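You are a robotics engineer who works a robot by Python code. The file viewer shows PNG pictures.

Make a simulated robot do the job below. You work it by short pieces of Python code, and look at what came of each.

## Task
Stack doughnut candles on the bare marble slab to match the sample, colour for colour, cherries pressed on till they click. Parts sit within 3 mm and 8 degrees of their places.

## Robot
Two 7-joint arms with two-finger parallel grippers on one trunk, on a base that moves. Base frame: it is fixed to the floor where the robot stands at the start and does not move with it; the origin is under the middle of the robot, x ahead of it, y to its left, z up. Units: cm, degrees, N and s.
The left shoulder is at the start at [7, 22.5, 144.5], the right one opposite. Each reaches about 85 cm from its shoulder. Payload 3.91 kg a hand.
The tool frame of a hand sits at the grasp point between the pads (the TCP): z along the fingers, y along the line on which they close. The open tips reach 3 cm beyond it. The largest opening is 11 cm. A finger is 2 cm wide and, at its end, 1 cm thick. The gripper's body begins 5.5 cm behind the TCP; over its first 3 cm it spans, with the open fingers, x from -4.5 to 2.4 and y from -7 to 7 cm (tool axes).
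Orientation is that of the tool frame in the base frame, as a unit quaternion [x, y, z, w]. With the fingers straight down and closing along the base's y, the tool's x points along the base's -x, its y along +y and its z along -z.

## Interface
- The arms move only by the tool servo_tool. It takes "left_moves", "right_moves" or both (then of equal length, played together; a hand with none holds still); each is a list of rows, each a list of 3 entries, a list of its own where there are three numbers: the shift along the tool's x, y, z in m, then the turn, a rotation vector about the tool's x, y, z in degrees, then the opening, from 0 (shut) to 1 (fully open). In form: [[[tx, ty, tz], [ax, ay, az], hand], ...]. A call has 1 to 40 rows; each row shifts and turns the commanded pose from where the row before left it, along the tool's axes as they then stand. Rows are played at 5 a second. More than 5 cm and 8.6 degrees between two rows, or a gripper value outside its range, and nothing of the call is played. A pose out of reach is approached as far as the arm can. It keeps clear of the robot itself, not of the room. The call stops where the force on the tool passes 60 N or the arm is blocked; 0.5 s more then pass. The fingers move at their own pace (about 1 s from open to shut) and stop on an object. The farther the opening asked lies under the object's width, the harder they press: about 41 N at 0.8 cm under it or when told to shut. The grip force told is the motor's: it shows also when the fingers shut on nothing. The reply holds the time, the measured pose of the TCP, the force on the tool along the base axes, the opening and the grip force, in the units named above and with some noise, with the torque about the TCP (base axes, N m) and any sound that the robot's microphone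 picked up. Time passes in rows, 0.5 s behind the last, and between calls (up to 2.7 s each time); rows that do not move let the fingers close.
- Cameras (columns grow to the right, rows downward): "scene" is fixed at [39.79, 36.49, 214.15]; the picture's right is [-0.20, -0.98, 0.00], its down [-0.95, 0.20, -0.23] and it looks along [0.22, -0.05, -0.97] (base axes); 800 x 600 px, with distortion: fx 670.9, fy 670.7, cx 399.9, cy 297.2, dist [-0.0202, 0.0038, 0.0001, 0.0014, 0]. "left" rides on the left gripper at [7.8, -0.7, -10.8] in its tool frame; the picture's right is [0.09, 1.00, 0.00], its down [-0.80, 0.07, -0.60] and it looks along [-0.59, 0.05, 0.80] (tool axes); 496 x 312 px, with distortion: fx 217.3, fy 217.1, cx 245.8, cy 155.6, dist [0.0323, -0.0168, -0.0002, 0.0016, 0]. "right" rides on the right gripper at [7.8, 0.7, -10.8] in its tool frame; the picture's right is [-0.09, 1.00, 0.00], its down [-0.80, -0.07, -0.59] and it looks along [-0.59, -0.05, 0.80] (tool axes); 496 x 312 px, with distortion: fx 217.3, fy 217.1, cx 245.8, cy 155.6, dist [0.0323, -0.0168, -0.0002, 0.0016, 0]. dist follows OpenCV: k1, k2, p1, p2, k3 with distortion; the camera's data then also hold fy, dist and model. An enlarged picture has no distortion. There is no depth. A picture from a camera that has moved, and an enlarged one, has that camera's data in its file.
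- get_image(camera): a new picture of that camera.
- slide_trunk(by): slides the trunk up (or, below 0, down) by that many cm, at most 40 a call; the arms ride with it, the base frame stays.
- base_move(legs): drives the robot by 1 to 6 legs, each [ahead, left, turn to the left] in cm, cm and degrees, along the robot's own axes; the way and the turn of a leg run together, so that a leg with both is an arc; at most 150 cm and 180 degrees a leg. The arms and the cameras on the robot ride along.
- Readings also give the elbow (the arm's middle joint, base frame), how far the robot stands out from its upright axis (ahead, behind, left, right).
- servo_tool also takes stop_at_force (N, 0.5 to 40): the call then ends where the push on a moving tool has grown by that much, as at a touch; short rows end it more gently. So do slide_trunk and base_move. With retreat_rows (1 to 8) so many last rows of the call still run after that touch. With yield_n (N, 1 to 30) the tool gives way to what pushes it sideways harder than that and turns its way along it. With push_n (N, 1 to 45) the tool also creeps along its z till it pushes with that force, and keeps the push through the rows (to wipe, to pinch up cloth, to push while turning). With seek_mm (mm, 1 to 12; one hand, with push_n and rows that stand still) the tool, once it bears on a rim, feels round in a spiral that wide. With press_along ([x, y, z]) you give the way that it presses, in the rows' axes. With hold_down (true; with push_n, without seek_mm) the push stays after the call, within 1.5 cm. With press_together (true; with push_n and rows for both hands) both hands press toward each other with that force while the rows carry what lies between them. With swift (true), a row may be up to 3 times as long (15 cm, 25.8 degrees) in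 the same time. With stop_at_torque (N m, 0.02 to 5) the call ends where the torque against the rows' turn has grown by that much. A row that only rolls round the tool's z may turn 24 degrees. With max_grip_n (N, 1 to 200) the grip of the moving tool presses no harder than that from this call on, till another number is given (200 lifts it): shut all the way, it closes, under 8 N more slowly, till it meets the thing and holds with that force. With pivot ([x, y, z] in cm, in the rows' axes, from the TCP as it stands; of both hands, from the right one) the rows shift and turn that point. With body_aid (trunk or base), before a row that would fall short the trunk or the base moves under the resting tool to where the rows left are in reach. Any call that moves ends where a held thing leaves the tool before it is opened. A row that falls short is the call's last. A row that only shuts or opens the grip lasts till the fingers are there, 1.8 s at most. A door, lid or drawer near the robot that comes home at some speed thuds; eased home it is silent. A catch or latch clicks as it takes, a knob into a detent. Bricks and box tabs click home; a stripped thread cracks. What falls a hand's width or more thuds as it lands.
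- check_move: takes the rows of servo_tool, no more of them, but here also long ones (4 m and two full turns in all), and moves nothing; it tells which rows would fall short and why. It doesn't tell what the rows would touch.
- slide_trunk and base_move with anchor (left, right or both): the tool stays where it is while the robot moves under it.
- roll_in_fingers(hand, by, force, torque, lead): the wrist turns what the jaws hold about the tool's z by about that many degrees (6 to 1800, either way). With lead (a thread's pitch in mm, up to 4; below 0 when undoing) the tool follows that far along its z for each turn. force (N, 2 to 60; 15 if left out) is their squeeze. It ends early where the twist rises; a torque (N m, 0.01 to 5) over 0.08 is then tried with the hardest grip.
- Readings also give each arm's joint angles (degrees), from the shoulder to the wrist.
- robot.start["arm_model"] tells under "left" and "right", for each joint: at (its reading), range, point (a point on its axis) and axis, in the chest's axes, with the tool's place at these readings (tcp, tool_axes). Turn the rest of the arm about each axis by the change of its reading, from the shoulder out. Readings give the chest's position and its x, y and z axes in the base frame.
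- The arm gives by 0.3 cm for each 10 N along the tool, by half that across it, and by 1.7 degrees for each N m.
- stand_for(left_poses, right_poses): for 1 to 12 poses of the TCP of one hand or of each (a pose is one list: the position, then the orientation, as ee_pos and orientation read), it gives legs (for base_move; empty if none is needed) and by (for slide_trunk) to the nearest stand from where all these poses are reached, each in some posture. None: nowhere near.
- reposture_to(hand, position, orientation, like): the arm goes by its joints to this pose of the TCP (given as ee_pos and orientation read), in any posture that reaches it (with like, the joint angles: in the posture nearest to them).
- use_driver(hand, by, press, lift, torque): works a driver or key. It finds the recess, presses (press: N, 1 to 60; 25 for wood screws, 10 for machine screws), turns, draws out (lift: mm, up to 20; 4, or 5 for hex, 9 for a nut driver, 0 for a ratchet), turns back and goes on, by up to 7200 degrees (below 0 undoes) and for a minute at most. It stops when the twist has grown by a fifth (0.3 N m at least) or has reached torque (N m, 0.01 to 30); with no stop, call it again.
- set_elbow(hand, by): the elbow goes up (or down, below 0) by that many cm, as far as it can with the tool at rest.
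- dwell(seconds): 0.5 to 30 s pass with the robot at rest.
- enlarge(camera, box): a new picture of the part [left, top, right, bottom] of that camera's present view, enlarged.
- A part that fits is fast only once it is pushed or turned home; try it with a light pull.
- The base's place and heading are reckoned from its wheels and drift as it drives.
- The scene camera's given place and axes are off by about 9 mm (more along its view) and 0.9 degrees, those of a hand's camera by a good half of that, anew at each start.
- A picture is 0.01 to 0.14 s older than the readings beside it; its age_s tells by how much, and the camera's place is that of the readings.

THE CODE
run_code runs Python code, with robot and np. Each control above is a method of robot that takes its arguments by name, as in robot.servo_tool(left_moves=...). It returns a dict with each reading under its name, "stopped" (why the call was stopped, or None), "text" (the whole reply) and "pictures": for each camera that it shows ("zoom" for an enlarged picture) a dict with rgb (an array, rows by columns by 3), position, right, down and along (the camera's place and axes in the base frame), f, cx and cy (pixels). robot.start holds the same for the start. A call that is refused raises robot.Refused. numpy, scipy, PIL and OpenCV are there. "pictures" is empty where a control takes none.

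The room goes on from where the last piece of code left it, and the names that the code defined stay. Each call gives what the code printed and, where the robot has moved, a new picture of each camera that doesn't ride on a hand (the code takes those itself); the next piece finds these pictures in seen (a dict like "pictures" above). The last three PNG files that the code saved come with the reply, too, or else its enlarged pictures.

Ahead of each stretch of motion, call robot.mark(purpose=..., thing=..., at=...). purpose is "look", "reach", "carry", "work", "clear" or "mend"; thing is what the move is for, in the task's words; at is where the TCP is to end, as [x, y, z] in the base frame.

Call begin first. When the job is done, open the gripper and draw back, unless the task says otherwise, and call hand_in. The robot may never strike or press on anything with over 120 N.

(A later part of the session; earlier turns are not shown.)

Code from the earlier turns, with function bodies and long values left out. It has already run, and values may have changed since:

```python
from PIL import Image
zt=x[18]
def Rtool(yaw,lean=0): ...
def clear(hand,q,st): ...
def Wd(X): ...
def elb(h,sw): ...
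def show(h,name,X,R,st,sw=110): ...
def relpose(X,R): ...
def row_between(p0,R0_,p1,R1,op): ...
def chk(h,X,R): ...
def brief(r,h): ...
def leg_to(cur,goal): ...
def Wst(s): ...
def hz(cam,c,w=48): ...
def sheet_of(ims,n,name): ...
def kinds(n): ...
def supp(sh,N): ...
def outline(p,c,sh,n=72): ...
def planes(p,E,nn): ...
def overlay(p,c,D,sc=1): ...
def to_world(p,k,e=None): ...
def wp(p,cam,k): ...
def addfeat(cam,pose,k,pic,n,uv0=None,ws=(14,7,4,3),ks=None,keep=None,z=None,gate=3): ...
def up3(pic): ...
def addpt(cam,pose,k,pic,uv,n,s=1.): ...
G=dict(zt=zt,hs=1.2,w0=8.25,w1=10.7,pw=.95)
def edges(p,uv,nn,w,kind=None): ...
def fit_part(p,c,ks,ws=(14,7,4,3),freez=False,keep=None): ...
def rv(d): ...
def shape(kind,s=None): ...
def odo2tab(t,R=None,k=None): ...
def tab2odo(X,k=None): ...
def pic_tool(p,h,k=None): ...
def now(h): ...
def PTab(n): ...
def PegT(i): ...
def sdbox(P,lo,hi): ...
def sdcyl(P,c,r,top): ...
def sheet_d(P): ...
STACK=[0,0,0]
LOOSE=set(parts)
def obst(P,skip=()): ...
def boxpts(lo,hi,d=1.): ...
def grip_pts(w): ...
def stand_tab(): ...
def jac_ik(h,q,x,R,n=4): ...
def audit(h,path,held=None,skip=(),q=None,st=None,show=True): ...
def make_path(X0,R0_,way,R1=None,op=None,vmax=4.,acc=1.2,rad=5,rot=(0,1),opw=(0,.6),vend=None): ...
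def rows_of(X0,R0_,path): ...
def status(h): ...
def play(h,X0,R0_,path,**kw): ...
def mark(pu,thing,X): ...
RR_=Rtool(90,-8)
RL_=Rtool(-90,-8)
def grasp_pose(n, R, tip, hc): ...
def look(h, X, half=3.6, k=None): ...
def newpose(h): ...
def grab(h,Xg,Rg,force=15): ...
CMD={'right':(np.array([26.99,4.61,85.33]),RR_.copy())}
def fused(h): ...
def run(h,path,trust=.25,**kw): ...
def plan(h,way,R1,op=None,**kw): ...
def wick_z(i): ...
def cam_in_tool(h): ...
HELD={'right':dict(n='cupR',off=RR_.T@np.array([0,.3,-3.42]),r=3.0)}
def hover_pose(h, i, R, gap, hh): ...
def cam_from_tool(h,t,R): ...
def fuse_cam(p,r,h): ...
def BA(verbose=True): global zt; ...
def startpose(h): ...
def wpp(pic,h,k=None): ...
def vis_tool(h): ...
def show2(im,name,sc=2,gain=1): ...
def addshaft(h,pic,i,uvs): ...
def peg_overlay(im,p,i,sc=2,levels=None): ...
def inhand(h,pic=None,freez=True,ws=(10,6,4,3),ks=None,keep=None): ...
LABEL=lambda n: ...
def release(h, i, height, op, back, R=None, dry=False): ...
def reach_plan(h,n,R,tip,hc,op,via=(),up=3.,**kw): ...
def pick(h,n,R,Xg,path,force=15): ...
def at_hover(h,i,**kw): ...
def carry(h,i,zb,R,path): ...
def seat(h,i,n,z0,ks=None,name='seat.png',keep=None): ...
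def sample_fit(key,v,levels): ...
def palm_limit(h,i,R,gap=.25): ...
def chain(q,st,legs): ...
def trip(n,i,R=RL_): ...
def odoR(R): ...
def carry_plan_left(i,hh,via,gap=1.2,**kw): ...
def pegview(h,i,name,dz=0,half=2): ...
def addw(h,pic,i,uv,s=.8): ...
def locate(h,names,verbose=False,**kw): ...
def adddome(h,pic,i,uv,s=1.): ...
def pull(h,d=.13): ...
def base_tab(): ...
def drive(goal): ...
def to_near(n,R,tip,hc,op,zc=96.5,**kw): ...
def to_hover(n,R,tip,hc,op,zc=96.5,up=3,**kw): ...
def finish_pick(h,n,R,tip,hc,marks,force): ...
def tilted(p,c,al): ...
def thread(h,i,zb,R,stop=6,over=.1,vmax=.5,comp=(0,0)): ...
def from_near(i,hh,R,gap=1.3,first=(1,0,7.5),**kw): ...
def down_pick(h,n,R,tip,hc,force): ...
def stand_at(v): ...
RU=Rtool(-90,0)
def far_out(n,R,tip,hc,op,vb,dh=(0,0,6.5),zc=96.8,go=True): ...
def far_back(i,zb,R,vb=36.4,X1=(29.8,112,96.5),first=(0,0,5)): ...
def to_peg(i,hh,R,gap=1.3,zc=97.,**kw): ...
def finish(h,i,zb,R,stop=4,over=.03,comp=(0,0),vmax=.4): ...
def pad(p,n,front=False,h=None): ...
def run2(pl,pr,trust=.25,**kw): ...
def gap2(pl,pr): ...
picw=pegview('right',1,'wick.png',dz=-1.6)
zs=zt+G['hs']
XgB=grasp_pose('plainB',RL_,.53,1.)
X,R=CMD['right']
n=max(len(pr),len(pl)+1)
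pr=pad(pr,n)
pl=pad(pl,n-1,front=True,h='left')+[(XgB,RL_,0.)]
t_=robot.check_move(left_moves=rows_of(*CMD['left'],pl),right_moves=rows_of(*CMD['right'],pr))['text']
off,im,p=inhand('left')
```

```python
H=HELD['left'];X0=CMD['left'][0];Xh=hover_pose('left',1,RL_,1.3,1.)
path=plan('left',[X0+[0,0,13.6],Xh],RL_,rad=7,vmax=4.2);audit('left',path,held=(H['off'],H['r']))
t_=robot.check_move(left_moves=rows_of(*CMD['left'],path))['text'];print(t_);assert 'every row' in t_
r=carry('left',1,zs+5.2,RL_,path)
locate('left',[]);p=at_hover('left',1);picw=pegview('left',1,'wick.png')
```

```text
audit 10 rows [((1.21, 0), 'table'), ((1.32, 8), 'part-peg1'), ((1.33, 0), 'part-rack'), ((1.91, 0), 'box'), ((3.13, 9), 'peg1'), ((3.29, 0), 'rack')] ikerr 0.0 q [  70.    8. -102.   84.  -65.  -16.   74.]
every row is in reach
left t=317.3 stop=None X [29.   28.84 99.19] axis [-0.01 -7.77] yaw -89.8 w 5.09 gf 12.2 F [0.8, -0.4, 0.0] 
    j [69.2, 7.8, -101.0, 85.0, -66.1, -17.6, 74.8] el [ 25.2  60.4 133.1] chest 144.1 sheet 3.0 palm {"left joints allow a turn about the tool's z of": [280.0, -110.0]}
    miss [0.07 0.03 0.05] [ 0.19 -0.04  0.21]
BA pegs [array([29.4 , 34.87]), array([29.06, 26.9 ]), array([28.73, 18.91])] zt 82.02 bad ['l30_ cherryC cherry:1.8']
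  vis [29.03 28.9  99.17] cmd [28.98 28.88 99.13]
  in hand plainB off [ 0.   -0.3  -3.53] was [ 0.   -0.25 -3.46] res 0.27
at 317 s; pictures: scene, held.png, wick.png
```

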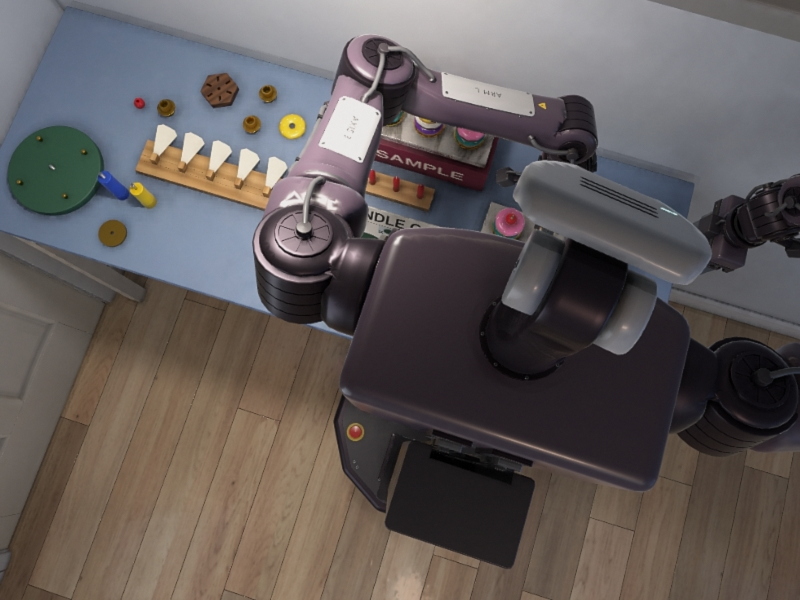

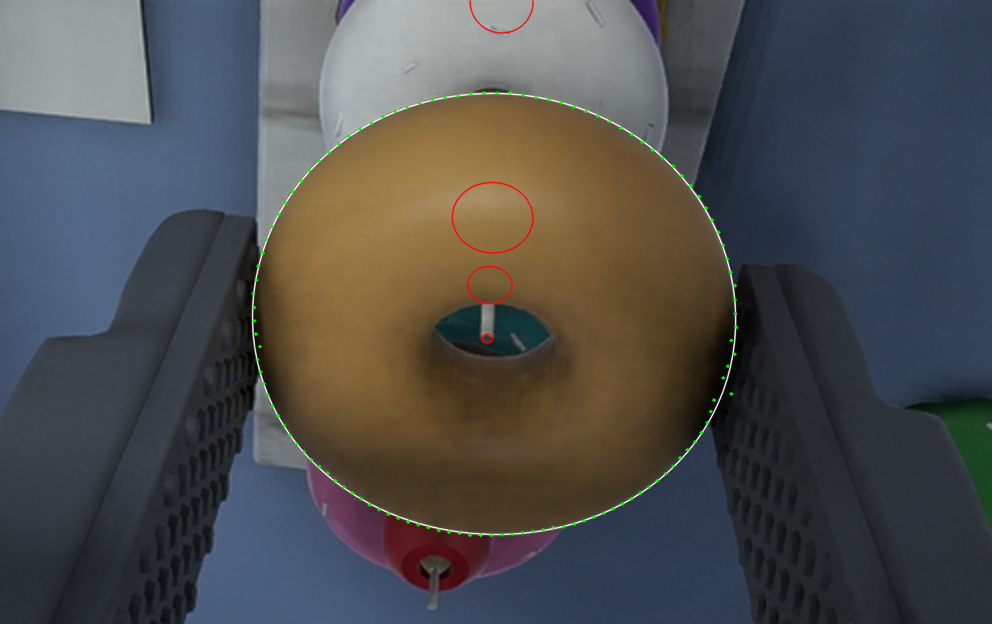

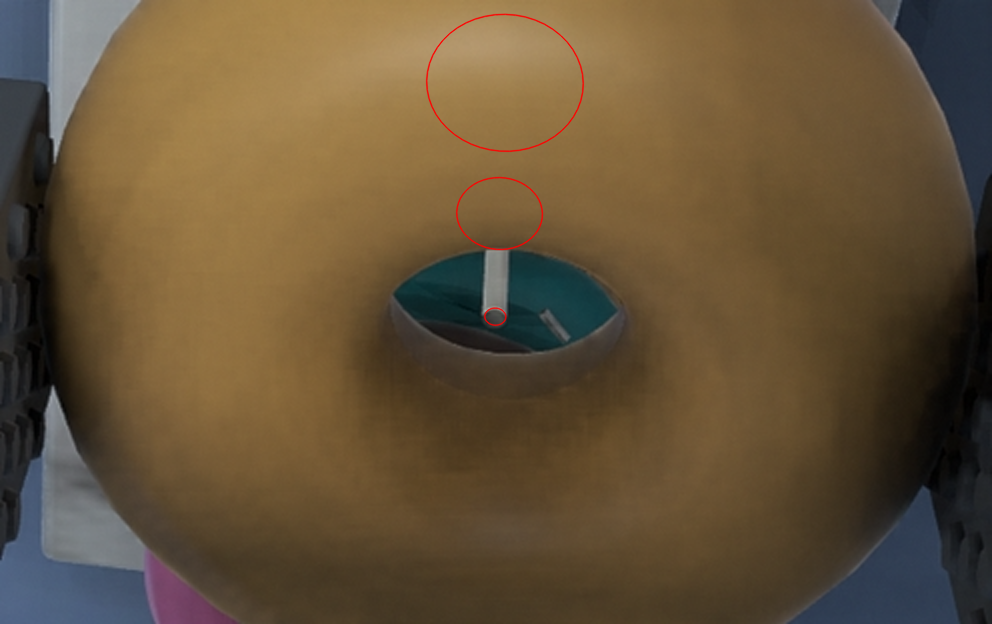

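```python
addw('left',picw,1,(494,317));BA(False);zs=zt+G['hs']
r=thread('left',1,zs+5.25,RL_,stop=None,over=0,vmax=1.2)
```

```text
BA pegs [array([29.4 , 34.87]), array([29.06, 26.9 ]), array([28.73, 18.91])] zt 82.02 bad ['l30_ cherryC cherry:1.8']
  audit 9 rows [((0.37, 8), 'stack1'), ((2.2, 8), 'peg1')] ikerr 0.0 q [  63.    2. -106.   72.  -58.  -17.   67.]
left t=319.4 stop=None X [29.1  27.21 92.81] axis [ 0.03 -7.85] yaw -89.7 w 5.09 gf 12.8 F [0.5, -2.4, 0.8] 
    j [63.9, 1.9, -106.2, 72.7, -57.9, -17.4, 68.7] el [ 24.1  57.  130.2] chest 144.2 sheet 5.7 palm {"left joints allow a turn about the tool's z of": [270.0, -200.0]}
    miss [0.03 0.03 0.1 ] [ 0.1  -0.02  0.28]
  bottom at [29.07 26.91  5.28] wanted 5.25
at 319 s; pictures: scene, seat.png
```

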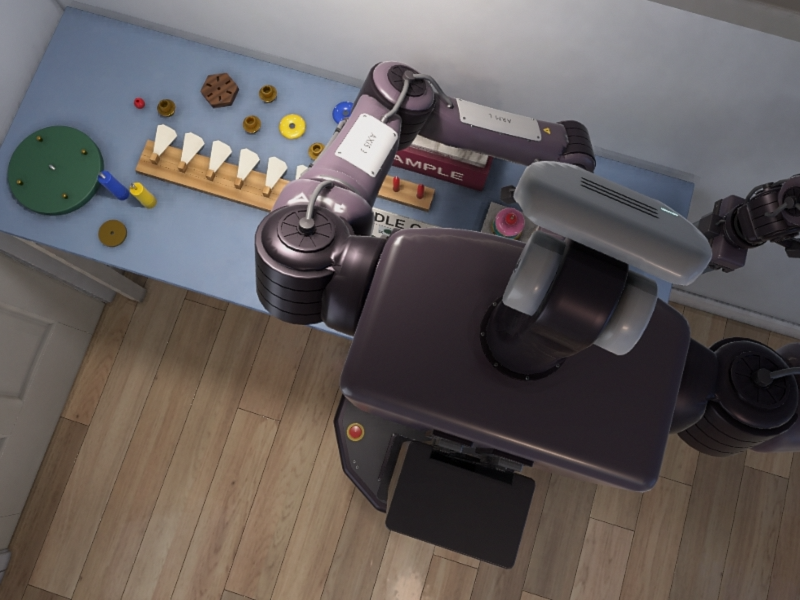

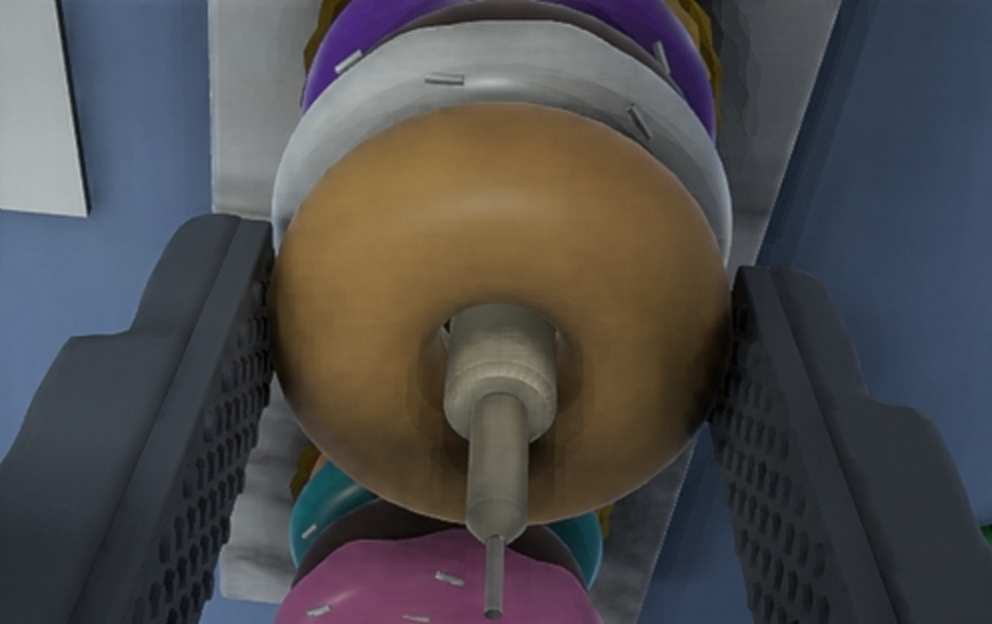

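```python
r=release('left',1,7.3,7.2,[[0,.4,2.8],[0,4,4.6]])
startpose('left');p=seat('left',1,'plainB',5.2)
for yaw,lean in ((-90,0),(-90,4),(-80,0),(-100,0),(-110,0),(-70,0)):
    R=Rtool(yaw,lean);Xg=grasp_pose('yellow',R,.14,.3);X0=CMD['left'][0]
    path=plan('left',[[29.2,45,97],[29.2,76,96.5],Xg+[0,0,6.5],Xg],R,7.2/11,rad=[4,7,3],vmax=4.8,rot=(.55,.9));print(yaw,lean,end='');audit('left',path)
    print(robot.check_move(left_moves=rows_of(*CMD['left'],path))['text'])
```

```text
audit 6 rows [((0.59, 1), 'stack1'), ((2.99, 1), 'peg1')] ikerr 0.0 q [  68.   12. -104.   86.  -62.  -17.   72.]
left t=321.5 stop=None X [29.15 31.22 97.41] axis [-0.02 -7.8 ] yaw -90.3 w 7.18 gf 0.0 F [0.0, 0.7, -0.1] 
    j [69.1, 11.3, -103.8, 86.7, -62.7, -17.4, 72.5] el [ 25.2  62.2 132.9] chest 144.1 sheet 3.5 palm {"left joints allow a turn about the tool's z of": [270.0, -120.0]}
    miss [0.01 0.08 0.12] [ 0.18 -0.03 -0.35]
  seat plainB [0.01 0.05 5.09]
-90 0  audit 17 rows [((0.14, 16), 'table'), ((0.8, 15), 'yellow'), ((2.65, 8), 'box'), ((2.85, 12), 'bl82.6'), ((3.06, 15), 'blades'), ((3.41, 12), 'bl76.5')] ikerr 0.0 q [  59.   40. -118.   37.  -40.   19.   13.]
every row is in reach
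-90 4  audit 17 rows [((0.07, 16), 'table'), ((0.8, 15), 'yellow'), ((2.65, 8), 'box'), ((2.89, 12), 'bl82.6'), ((3.06, 15), 'blades'), ((3.38, 12), 'bl76.5')] ikerr 0.0 q [  60.   40. -118.   40.  -41.   13.   14.]
every row is in reach
-80 0  audit 17 rows [((0.14, 16), 'table'), ((0.8, 16), 'yellow'), ((2.65, 8), 'box'), ((2.9, 12), 'bl82.6'), ((2.97, 16), 'blades'), ((3.28, 12), 'bl76.5'), ((3.29, 16), 'hold4')] ikerr 0.0 q [  59.   40. -117.   36.  -40.   19.   22.]
every row is in reach
-100 0  audit 17 rows [((0.14, 16), 'table'), ((0.8, 16), 'yellow'), ((2.65, 8), 'box'), ((2.87, 12), 'bl82.6'), ((2.97, 16), 'blades')] ikerr 0.0 q [  60.   40. -120.   37.  -39.   20.    4.]
every row is in reach
-110 0  audit 17 rows [((0.14, 16), 'table'), ((0.8, 15), 'yellow'), ((2.65, 8), 'box'), ((2.89, 12), 'bl82.6'), ((3.03, 16), 'blades')] ikerr 0.0 q [  60.   40. -121.   37.  -38.   20.   -6.]
every row is in reach
-70 0  audit 17 rows [((0.14, 16), 'table'), ((0.8, 15), 'yellow'), ((2.43, 16), 'hold4'), ((2.65, 8), 'box'), ((2.66, 16), 'hold2'), ((3.03, 16), 'blades'), ((3.05, 12), 'bl82.6')] ikerr 0.0 q [  59.   40. -116.   36.  -41.   18.   31.]
every row is in reach
at 321 s; pictures: scene, seat.png
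```

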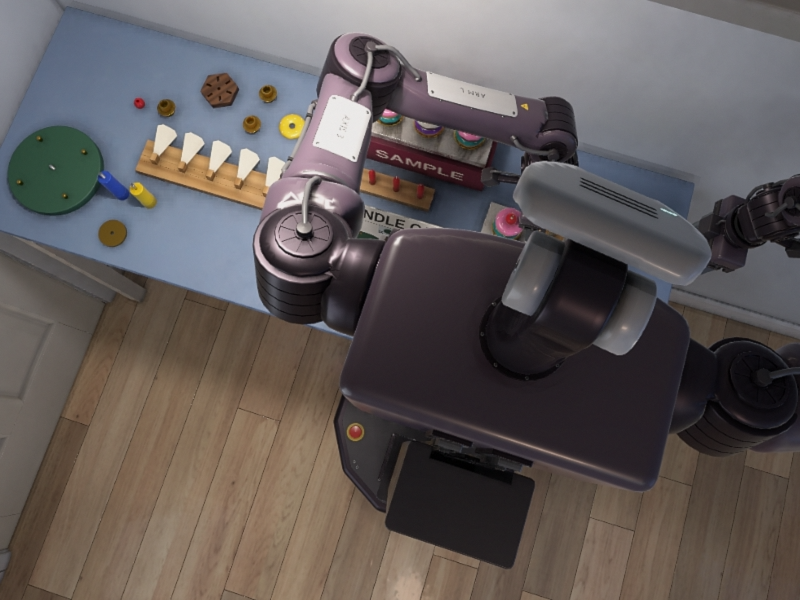

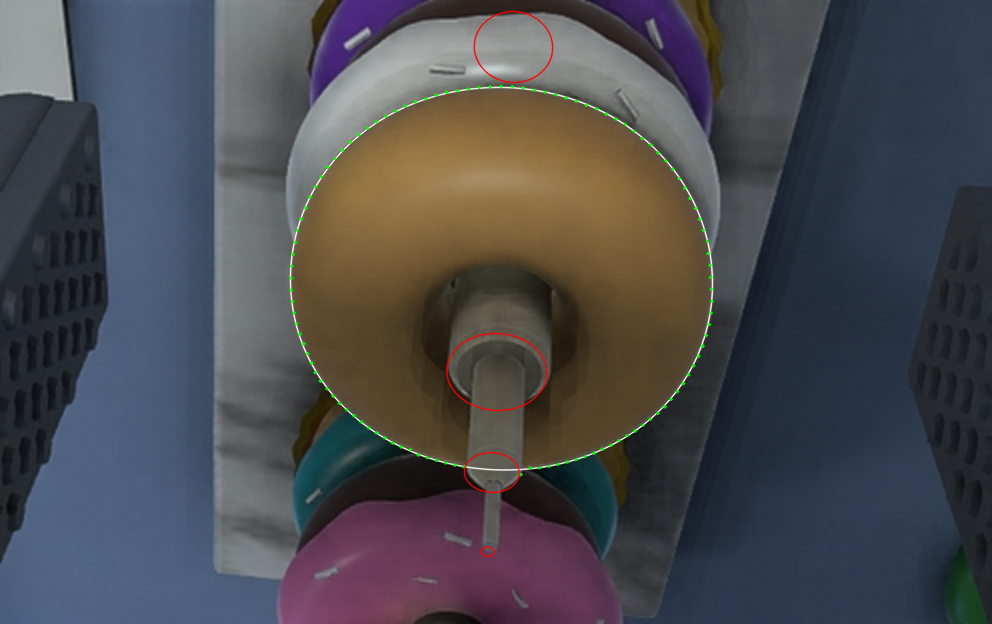

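```python
Xg,path=to_hover('yellow',RU,.14,.3,7.2,zc=96.8,up=3.,rad=[4,6,3])
mark('reach',LABEL('yellow'),Xg);r=run('left',path)
locate('left',['yellow'])
```

```text
audit 19 rows [((0.14, 18), 'table'), ((0.8, 17), 'yellow'), ((2.57, 12), 'bl82.6'), ((2.69, 5), 'box'), ((3.06, 17), 'blades'), ((3.42, 12), 'bl76.5')] ikerr 0.0 q [  59.   40. -118.   37.  -40.   19.   13.]
every row is in reach
left t=325.1 stop=None X [38.4  83.23 87.97] axis [-0.18 -0.1 ] yaw -90.0 w 7.18 gf 0.0 F [0.5, -0.1, -0.5] 
    j [65.0, 46.9, -116.9, 48.2, -43.4, 14.0, 12.3] el [ 17.1  79.  134.2] chest 144.2 sheet 19.3 fore {"left joints allow a turn about the tool's z of": [200.0, -360.0]}
    miss [ 0.02  0.18 -0.22] [-0.1   0.12 -0.12]
   yellow [0.03 0.13 0.01]
BA pegs [array([29.4 , 34.87]), array([29.07, 26.9 ]), array([28.74, 18.91])] zt 82.02 bad ['l30_ cherryC cherry:1.8']
  vis [38.37 83.12 87.98] cmd [38.37 83.05 88.11]
at 325 s; pictures: scene, marks.png
```

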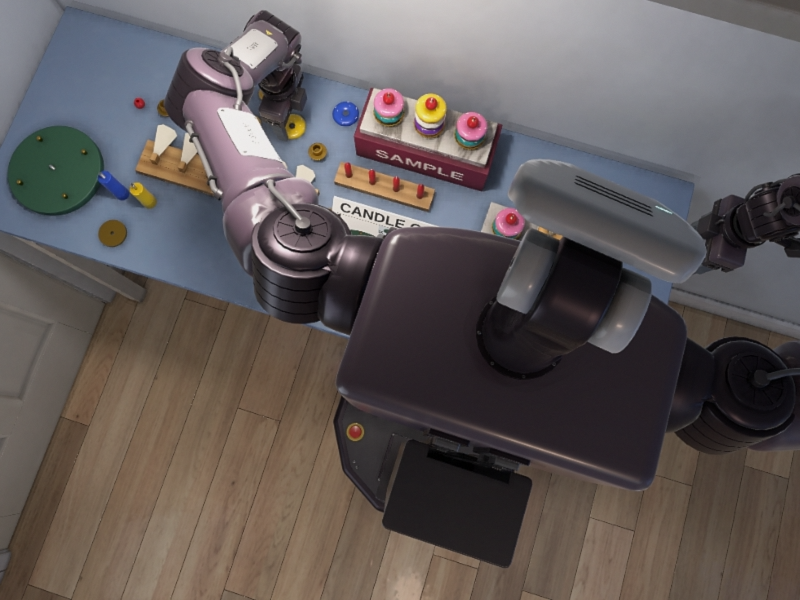

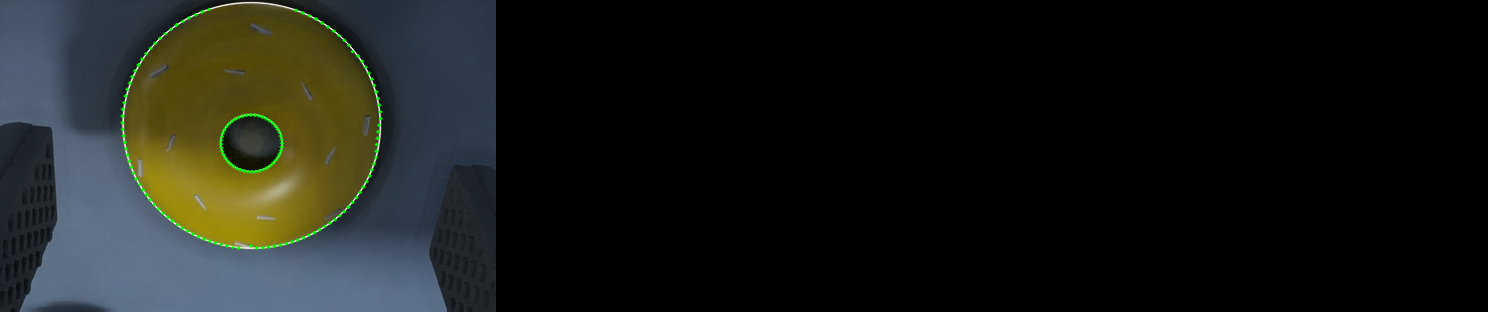

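```python
r=down_pick('left','yellow',RU,.15,.3,12)
H=HELD['left'];X0=CMD['left'][0];Xh=hover_pose('left',1,RU,1.3,.55)
path=plan('left',[X0+[-1,-.5,8],[29.6,74,96.8],[29.3,Xh[1]+9,Xh[2]+.3],Xh],RU,rad=[4,6,5],vmax=4.8);audit('left',path,held=(H['off'],H['r']))
t_=robot.check_move(left_moves=rows_of(*CMD['left'],path))['text'];print(t_)
```

```text
audit 4 rows [((0.15, 3), 'table'), ((0.8, 2), 'yellow'), ((3.07, 3), 'blades'), ((3.28, 1), 'bl82.6')] ikerr 0.0 q [  59.   40. -118.   37.  -40.   18.   12.]
left t=328.5 stop=None X [38.36 82.74 85.16] axis [-0.02 -0.05] yaw -90.2 w 5.42 gf 10.9 F [-0.3, 0.4, 0.3] 
    j [60.3, 42.0, -116.7, 40.4, -40.6, 16.4, 12.2] el [ 17.5  76.9 131.9] chest 144.2 sheet 16.9 fore {"left joints allow a turn about the tool's z of": [200.0, -360.0]}
    miss [ 0.04 -0.15  0.02] [-0.05 -0.04 -0.1 ]
  in hand yellow off [-0.    0.06 -3.14] was [ 0.   -0.   -3.15] res 0.24
  audit 18 rows [((0.94, 0), 'table'), ((1.46, 15), 'part-peg1'), ((2.82, 17), 'peg1'), ((3.12, 1), 'part-hold4'), ((3.22, 6), 'box')] ikerr 0.0 q [  70.   -2. -103.   75.  -73.  -16.   78.]
every row is in reach
at 329 s; pictures: scene, held.png
```

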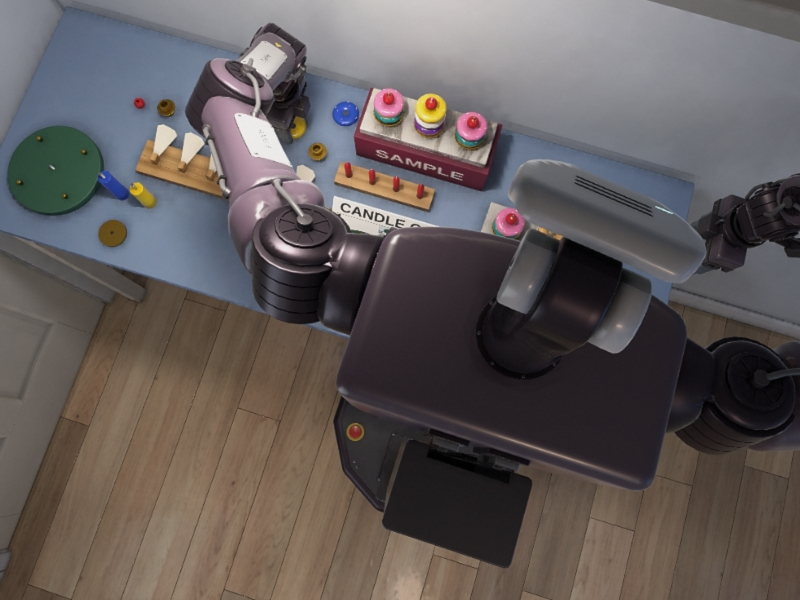

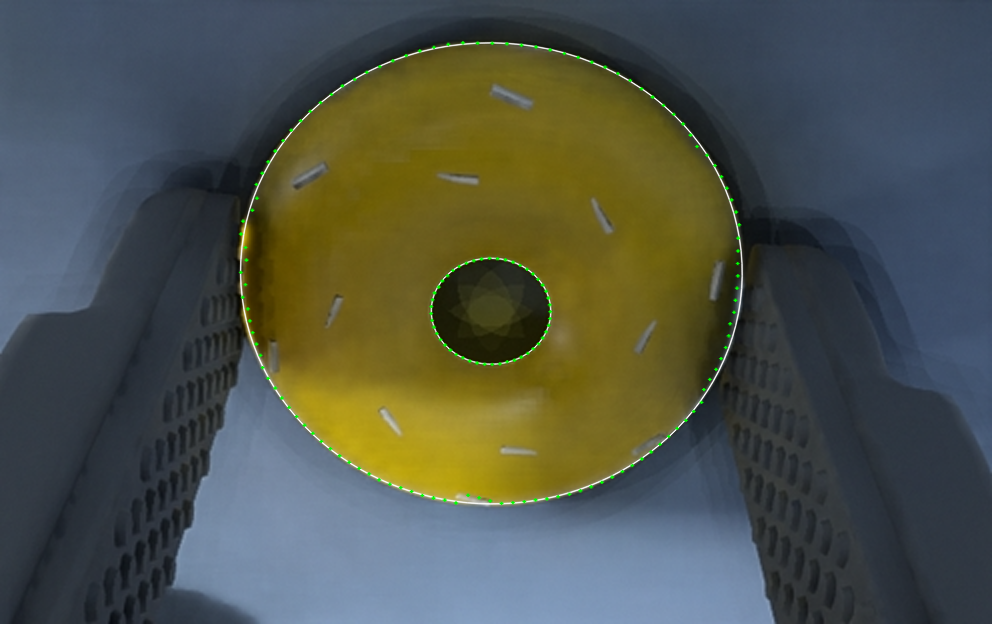

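```python
r=carry('left',1,zs+6.8,RU,path)
locate('left',[]);p=at_hover('left',1);picw=pegview('left',1,'wick.png')
```

```text
left t=333.1 stop=None X [29.08 27.67 98.68] axis [0.   0.13] yaw -90.1 w 5.42 gf 11.0 F [-0.6, 0.2, -0.3] 
    j [70.5, -1.7, -103.2, 76.1, -73.0, -16.2, 78.3] el [ 25.4  55.3 133.7] chest 144.0 sheet 3.2 palm {"left joints allow a turn about the tool's z of": [200.0, -100.0]}
    miss [ 0.04 -0.08 -0.07] [ 0.08 -0.08 -0.06]
BA pegs [array([29.4 , 34.87]), array([29.07, 26.9 ]), array([28.74, 18.91])] zt 82.02 bad ['l30_ cherryC cherry:1.8']
  vis [29.03 27.75 98.73] cmd [29.   27.82 98.78]
  in hand yellow off [-0.    0.04 -3.19] was [ 0.    0.07 -3.14] res 0.38
at 333 s; pictures: scene, held.png, wick.png
```

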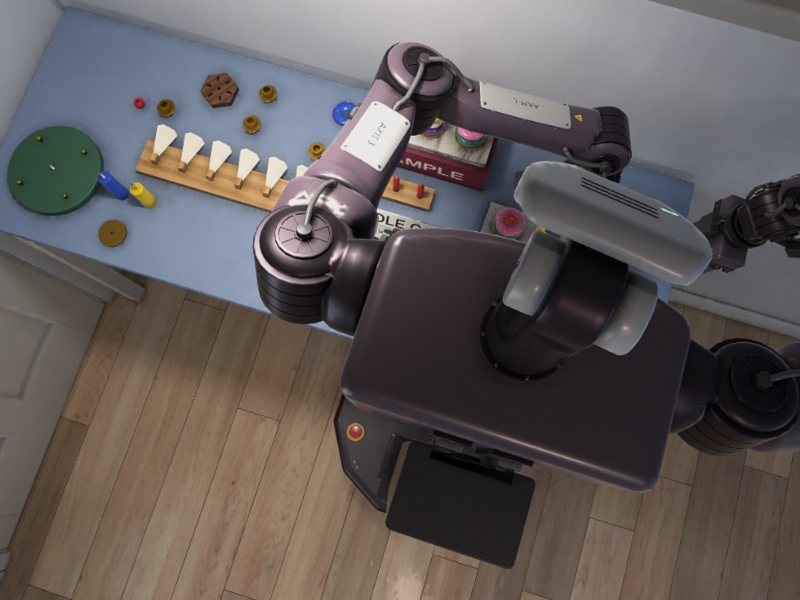

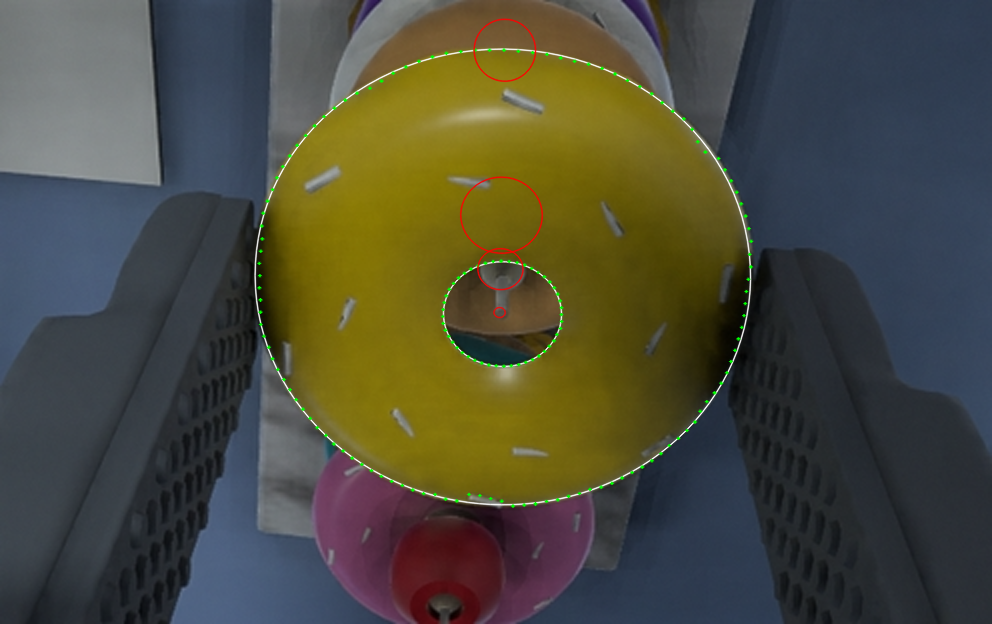

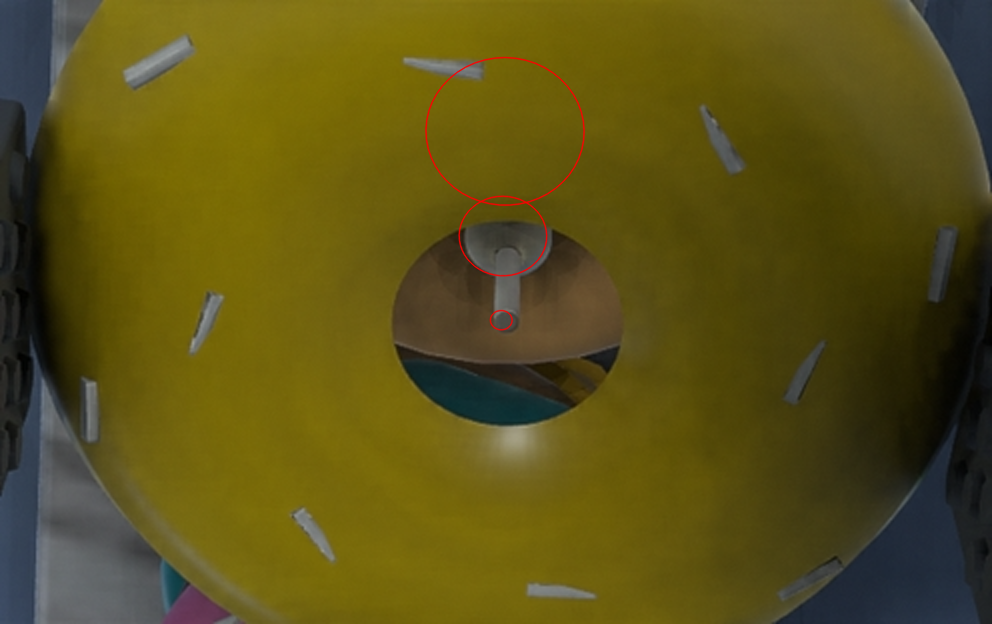

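```python
addw('left',picw,1,(506,321));BA(False);zs=zt+G['hs']
r=thread('left',1,zs+7.6,RU,stop=None,over=0,vmax=1.0,comp=(-.02,-.03))
locate('left',[]);p=at_hover('left',1);picw=pegview('left',1,'wick.png',dz=-1.6)
```

```text
BA pegs [array([29.4 , 34.87]), array([29.07, 26.9 ]), array([28.74, 18.91])] zt 82.02 bad ['l30_ cherryC cherry:1.8']
  audit 7 rows [((0.49, 6), 'stack1'), ((2.19, 6), 'peg1')] ikerr 0.0 q [  67.   -5. -106.   68.  -68.  -16.   74.]
left t=334.8 stop=None X [28.88 26.8  94.77] axis [-0.03  0.09] yaw -90.2 w 5.42 gf 10.5 F [0.0, -0.2, -1.0] 
    j [66.6, -5.2, -106.1, 68.1, -68.4, -16.8, 74.0] el [ 24.5  53.8 131.5] chest 144.0 sheet 4.7 palm {"left joints allow a turn about the tool's z of": [160.0, -130.0]}
    miss [-0.15 -0.03  0.02] [ 0.1  -0.02 -0.14]
  bottom at [29.01 26.86  7.61] wanted 7.599999999999994
BA pegs [array([29.4 , 34.87]), array([29.07, 26.9 ]), array([28.74, 18.91])] zt 82.02 bad ['l30_ cherryC cherry:1.8']
  vis [28.9  26.8  94.74] cmd [29.01 26.83 94.72]
  in hand yellow off [-0.01  0.02 -3.21] was [-0.    0.04 -3.19] res 0.63
at 335 s; pictures: scene, seat.png, held.png, wick.png
```

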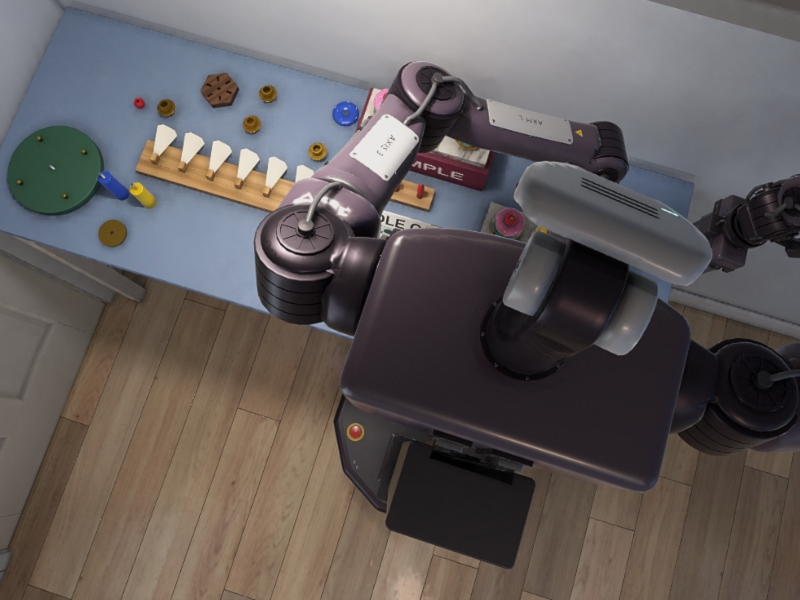

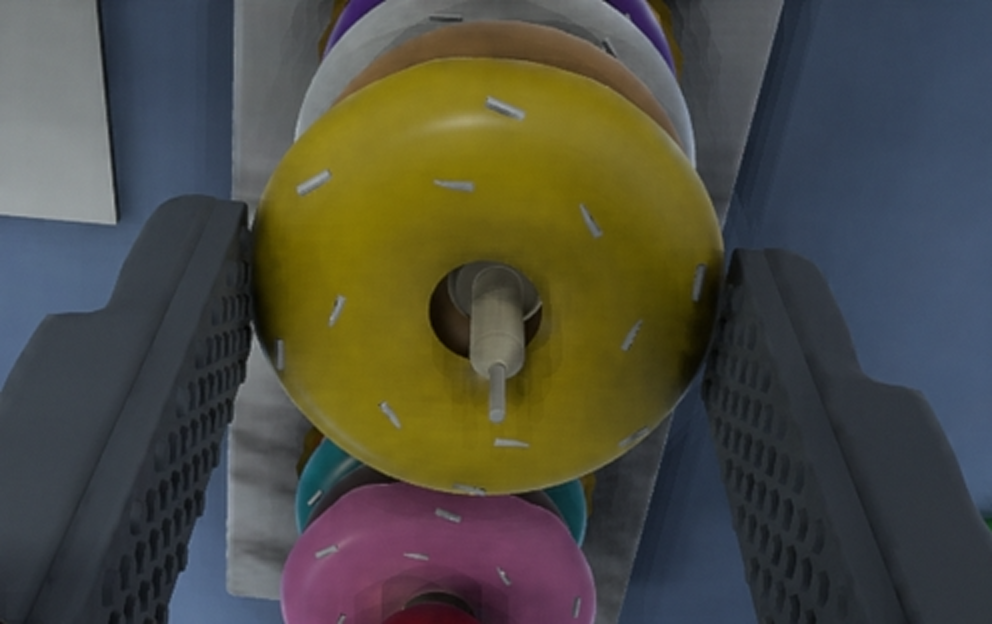

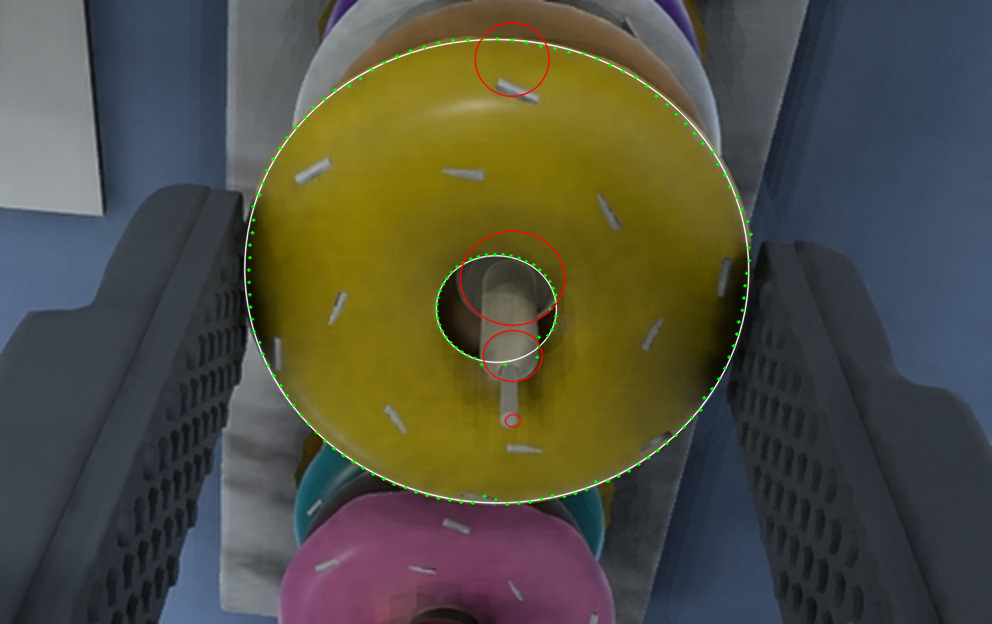

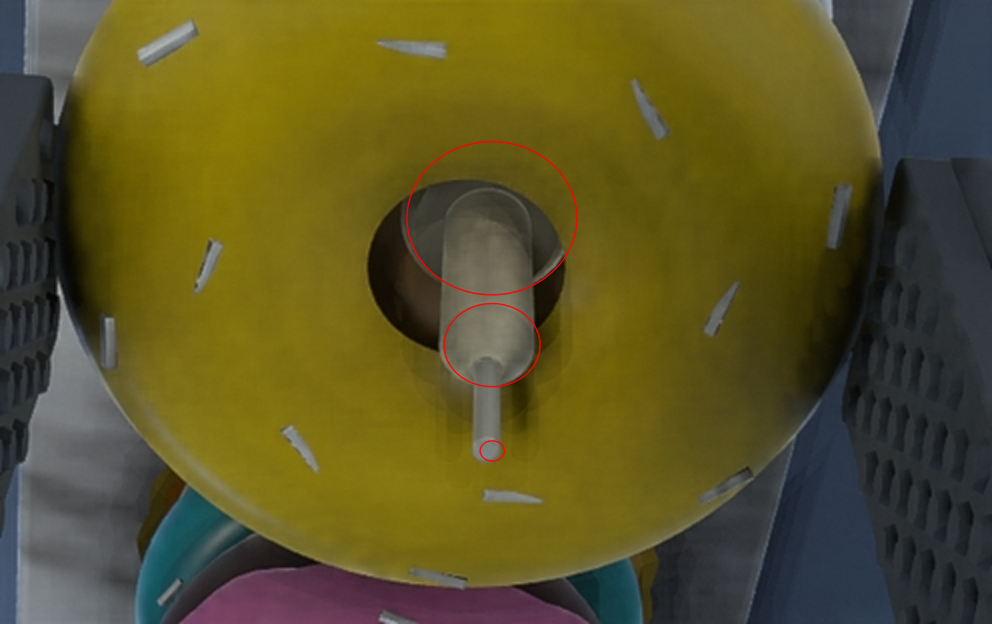

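```python
addw('left',picw,1,(487,450));BA(False);zs=zt+G['hs']
X,R=vis_tool('left');print('part',X+R@HELD['left']['off'],PegT(1))
r=finish('left',1,zs+6.8,RU,over=0.0,vmax=.3)
```

```text
BA pegs [array([29.4 , 34.87]), array([29.07, 26.9 ]), array([28.74, 18.91])] zt 82.02 bad ['l30_ cherryC cherry:1.8']
part [28.92 26.83 91.53] [29.07 26.9 ]
  audit 4 rows [((-0.21, 3), 'stack1'), ((2.16, 0), 'peg1')] ikerr 0.0 q [  66.   -5. -107.   67.  -67.  -16.   73.]
left t=336.0 stop=None X [29.08 26.85 93.97] axis [-0.03  0.12] yaw -90.1 w 5.42 gf 10.6 F [0.3, -0.6, 0.6] 
    j [65.9, -5.6, -106.7, 66.6, -67.4, -16.8, 73.0] el [ 23.8  53.2 131.5] chest 144.0 sheet 5.2 palm {"left joints allow a turn about the tool's z of": [150.0, -140.0]}
    miss [-0.   -0.02  0.01] [ 0.11 -0.01 -0.09]
  bottom at [29.06 26.89  6.8 ] wanted 6.799999999999997
at 336 s; pictures: scene, seat.png
```

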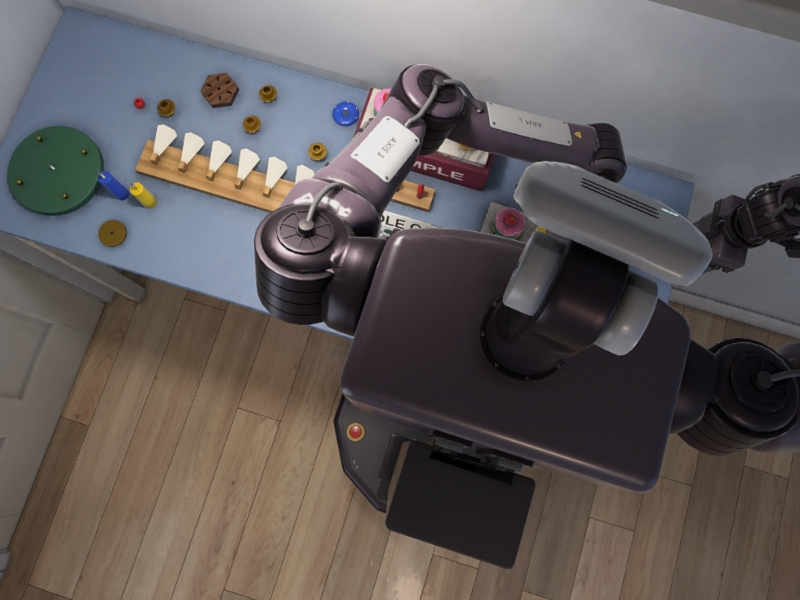

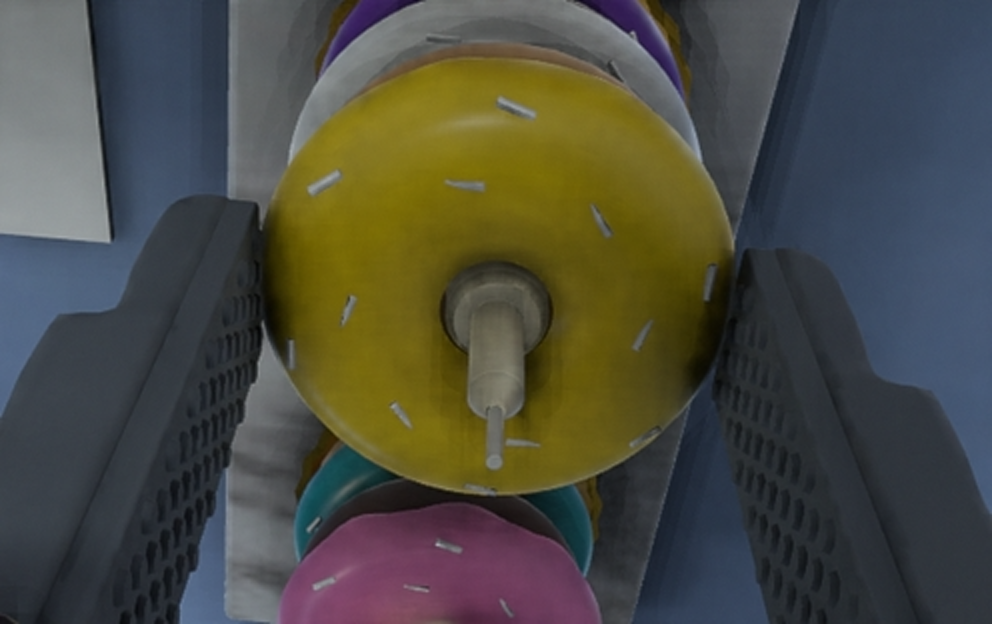

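```python
r=release('left',1,7.75,7.0,[[0,.2,2.4],[0,4,3.8]])
startpose('left');p=seat('left',1,'yellow',6.8)
Xg,Xh,path=far_out('cherryA',RL_,.28,.85,4.4,68.,dh=(1.,0,7.))
audit('left',[(Xg+[0,0,3],RL_,.4),(Xg,RL_,.4)],st=stand_at(68),q=np.array([50,60,-110,70,-30,0,15.]))
```

```text
audit 6 rows [((0.49, 0), 'stack1'), ((2.89, 0), 'peg1')] ikerr 0.0 q [  70.    4. -104.   80.  -71.  -17.   76.]
left t=338.3 stop=None X [28.98 30.69 97.89] axis [-0.02  0.07] yaw -90.2 w 7.06 gf 0.1 F [-0.5, 0.2, -0.6] 
    j [70.3, 3.6, -104.6, 80.4, -71.1, -17.0, 77.1] el [ 25.4  58.3 133.5] chest 144.1 sheet 3.4 palm {"left joints allow a turn about the tool's z of": [280.0, -100.0]}
    miss [-0.09 -0.1   0.12] [ 0.06 -0.01 -0.13]
  seat yellow [-0.03 -0.09  6.67]
  audit 16 rows [((2.32, 14), 'bl82.6'), ((3.27, 3), 'box')] ikerr 0.0 q [  70.   59. -118.   62.  -44.   18.   10.]
every row is in reach
  audit 1 rows [((2.37, 0), 'bl82.6')] ikerr 0.0 q [  69.   58. -116.   59.  -45.   19.    9.]
  audit 1 rows [((2.29, 0), 'bl88.7')] ikerr 0.0 q [  69.   58. -116.   59.  -45.   19.    9.]
  audit 1 rows [((2.27, 0), 'bl94.8')] ikerr 0.0 q [  69.   58. -116.   59.  -45.   19.    9.]
  audit 1 rows [((2.36, 0), 'bl101'), ((3.22, 0), 'bl94.8')] ikerr 0.0 q [  69.   58. -116.   59.  -45.   19.    9.]
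  audit 1 rows [((2.49, 0), 'bladetop'), ((2.88, 0), 'bl101')] ikerr 0.0 q [  69.   58. -116.   59.  -45.   19.    9.]
  audit 1 rows [((2.69, 0), 'bladetop')] ikerr 0.0 q [  69.   58. -116.   59.  -45.   19.    9.]
  audit 1 rows [] ikerr 0.0 q [  69.   58. -116.   59.  -45.   19.    9.]
  audit 2 rows [((0.15, 1), 'table'), ((1.1, 1), 'cherryA'), ((2.18, 0), 'blades'), ((3.22, 1), 'hold1')] ikerr 0.0 q [  56.   48. -110.   43.  -40.   22.    6.]
at 338 s; pictures: scene, seat.png
```

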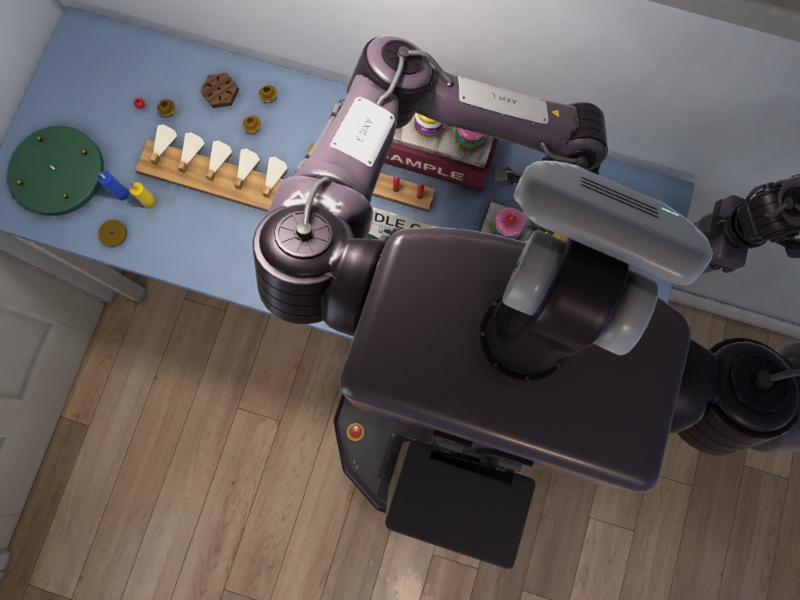

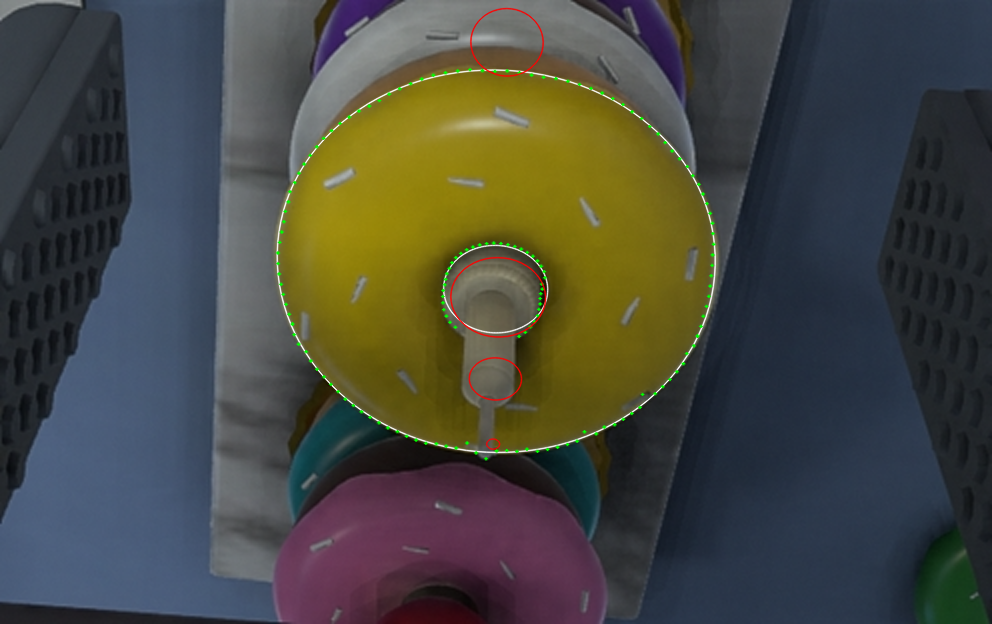

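```python
mark('reach',LABEL('cherryA'),Xg);r=run('left',path)
r=drive((-10.2,68.2))
print(CMD['left'][0],Xh)
locate('left',['cherryA'])
g=robot.get_image(camera='left')['pictures']['left'];show2(g['rgb'],'wide.png')
CMD['left']=(vis_tool('left')[0],CMD['left'][1]);Xg=grasp_pose('cherryA',RL_,.3,.85)
path=plan('left',[Xg+[0,0,3.5],Xg],RL_,acc=1.,vend=.6,rad=1.5,rot=(0,.6));audit('left',path)
t_=robot.check_move(left_moves=rows_of(*CMD['left'],path))['text'];print(t_,PTab('cherryA'))
```

```text
left t=342.4 stop=None X [34.73 83.42 92.29] axis [ 0.25 -8.18] yaw -90.2 w 4.64 gf 0.2 F [-0.5, 0.2, -0.4] 
    j [70.2, 60.4, -116.7, 63.1, -44.0, 17.2, 9.9] el [ 12.8  83.3 138. ] chest 144.3 sheet 21.2 j5 {"left joints allow a turn about the tool's z of": [190.0, -180.0]}
    miss [-0.02  0.14 -0.05] [-0.14 -0.2  -0.17]
drive None 345.8 [-10.2   68.07  -0.81] {}
[ 34.07 115.74  92.05] [ 34.74 115.52  92.27]
   cherryA [-0.06  0.3   0.53]
BA pegs [array([29.4 , 34.87]), array([29.06, 26.9 ]), array([28.74, 18.91])] zt 82.02 bad ['l30_ cherryC cherry:1.7']
  vis [ 34.15 115.66  91.99] cmd [ 34.07 115.74  92.05]
  audit 6 rows [((0.17, 5), 'table'), ((1.1, 3), 'cherryA'), ((2.19, 5), 'blades'), ((3.22, 3), 'hold1')] ikerr 0.0 q [  59.   49. -117.   46.  -36.   24.   11.]
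every row is in reach [ 33.73 115.18]
at 346 s; pictures: scene, marks.png, wide.png
```

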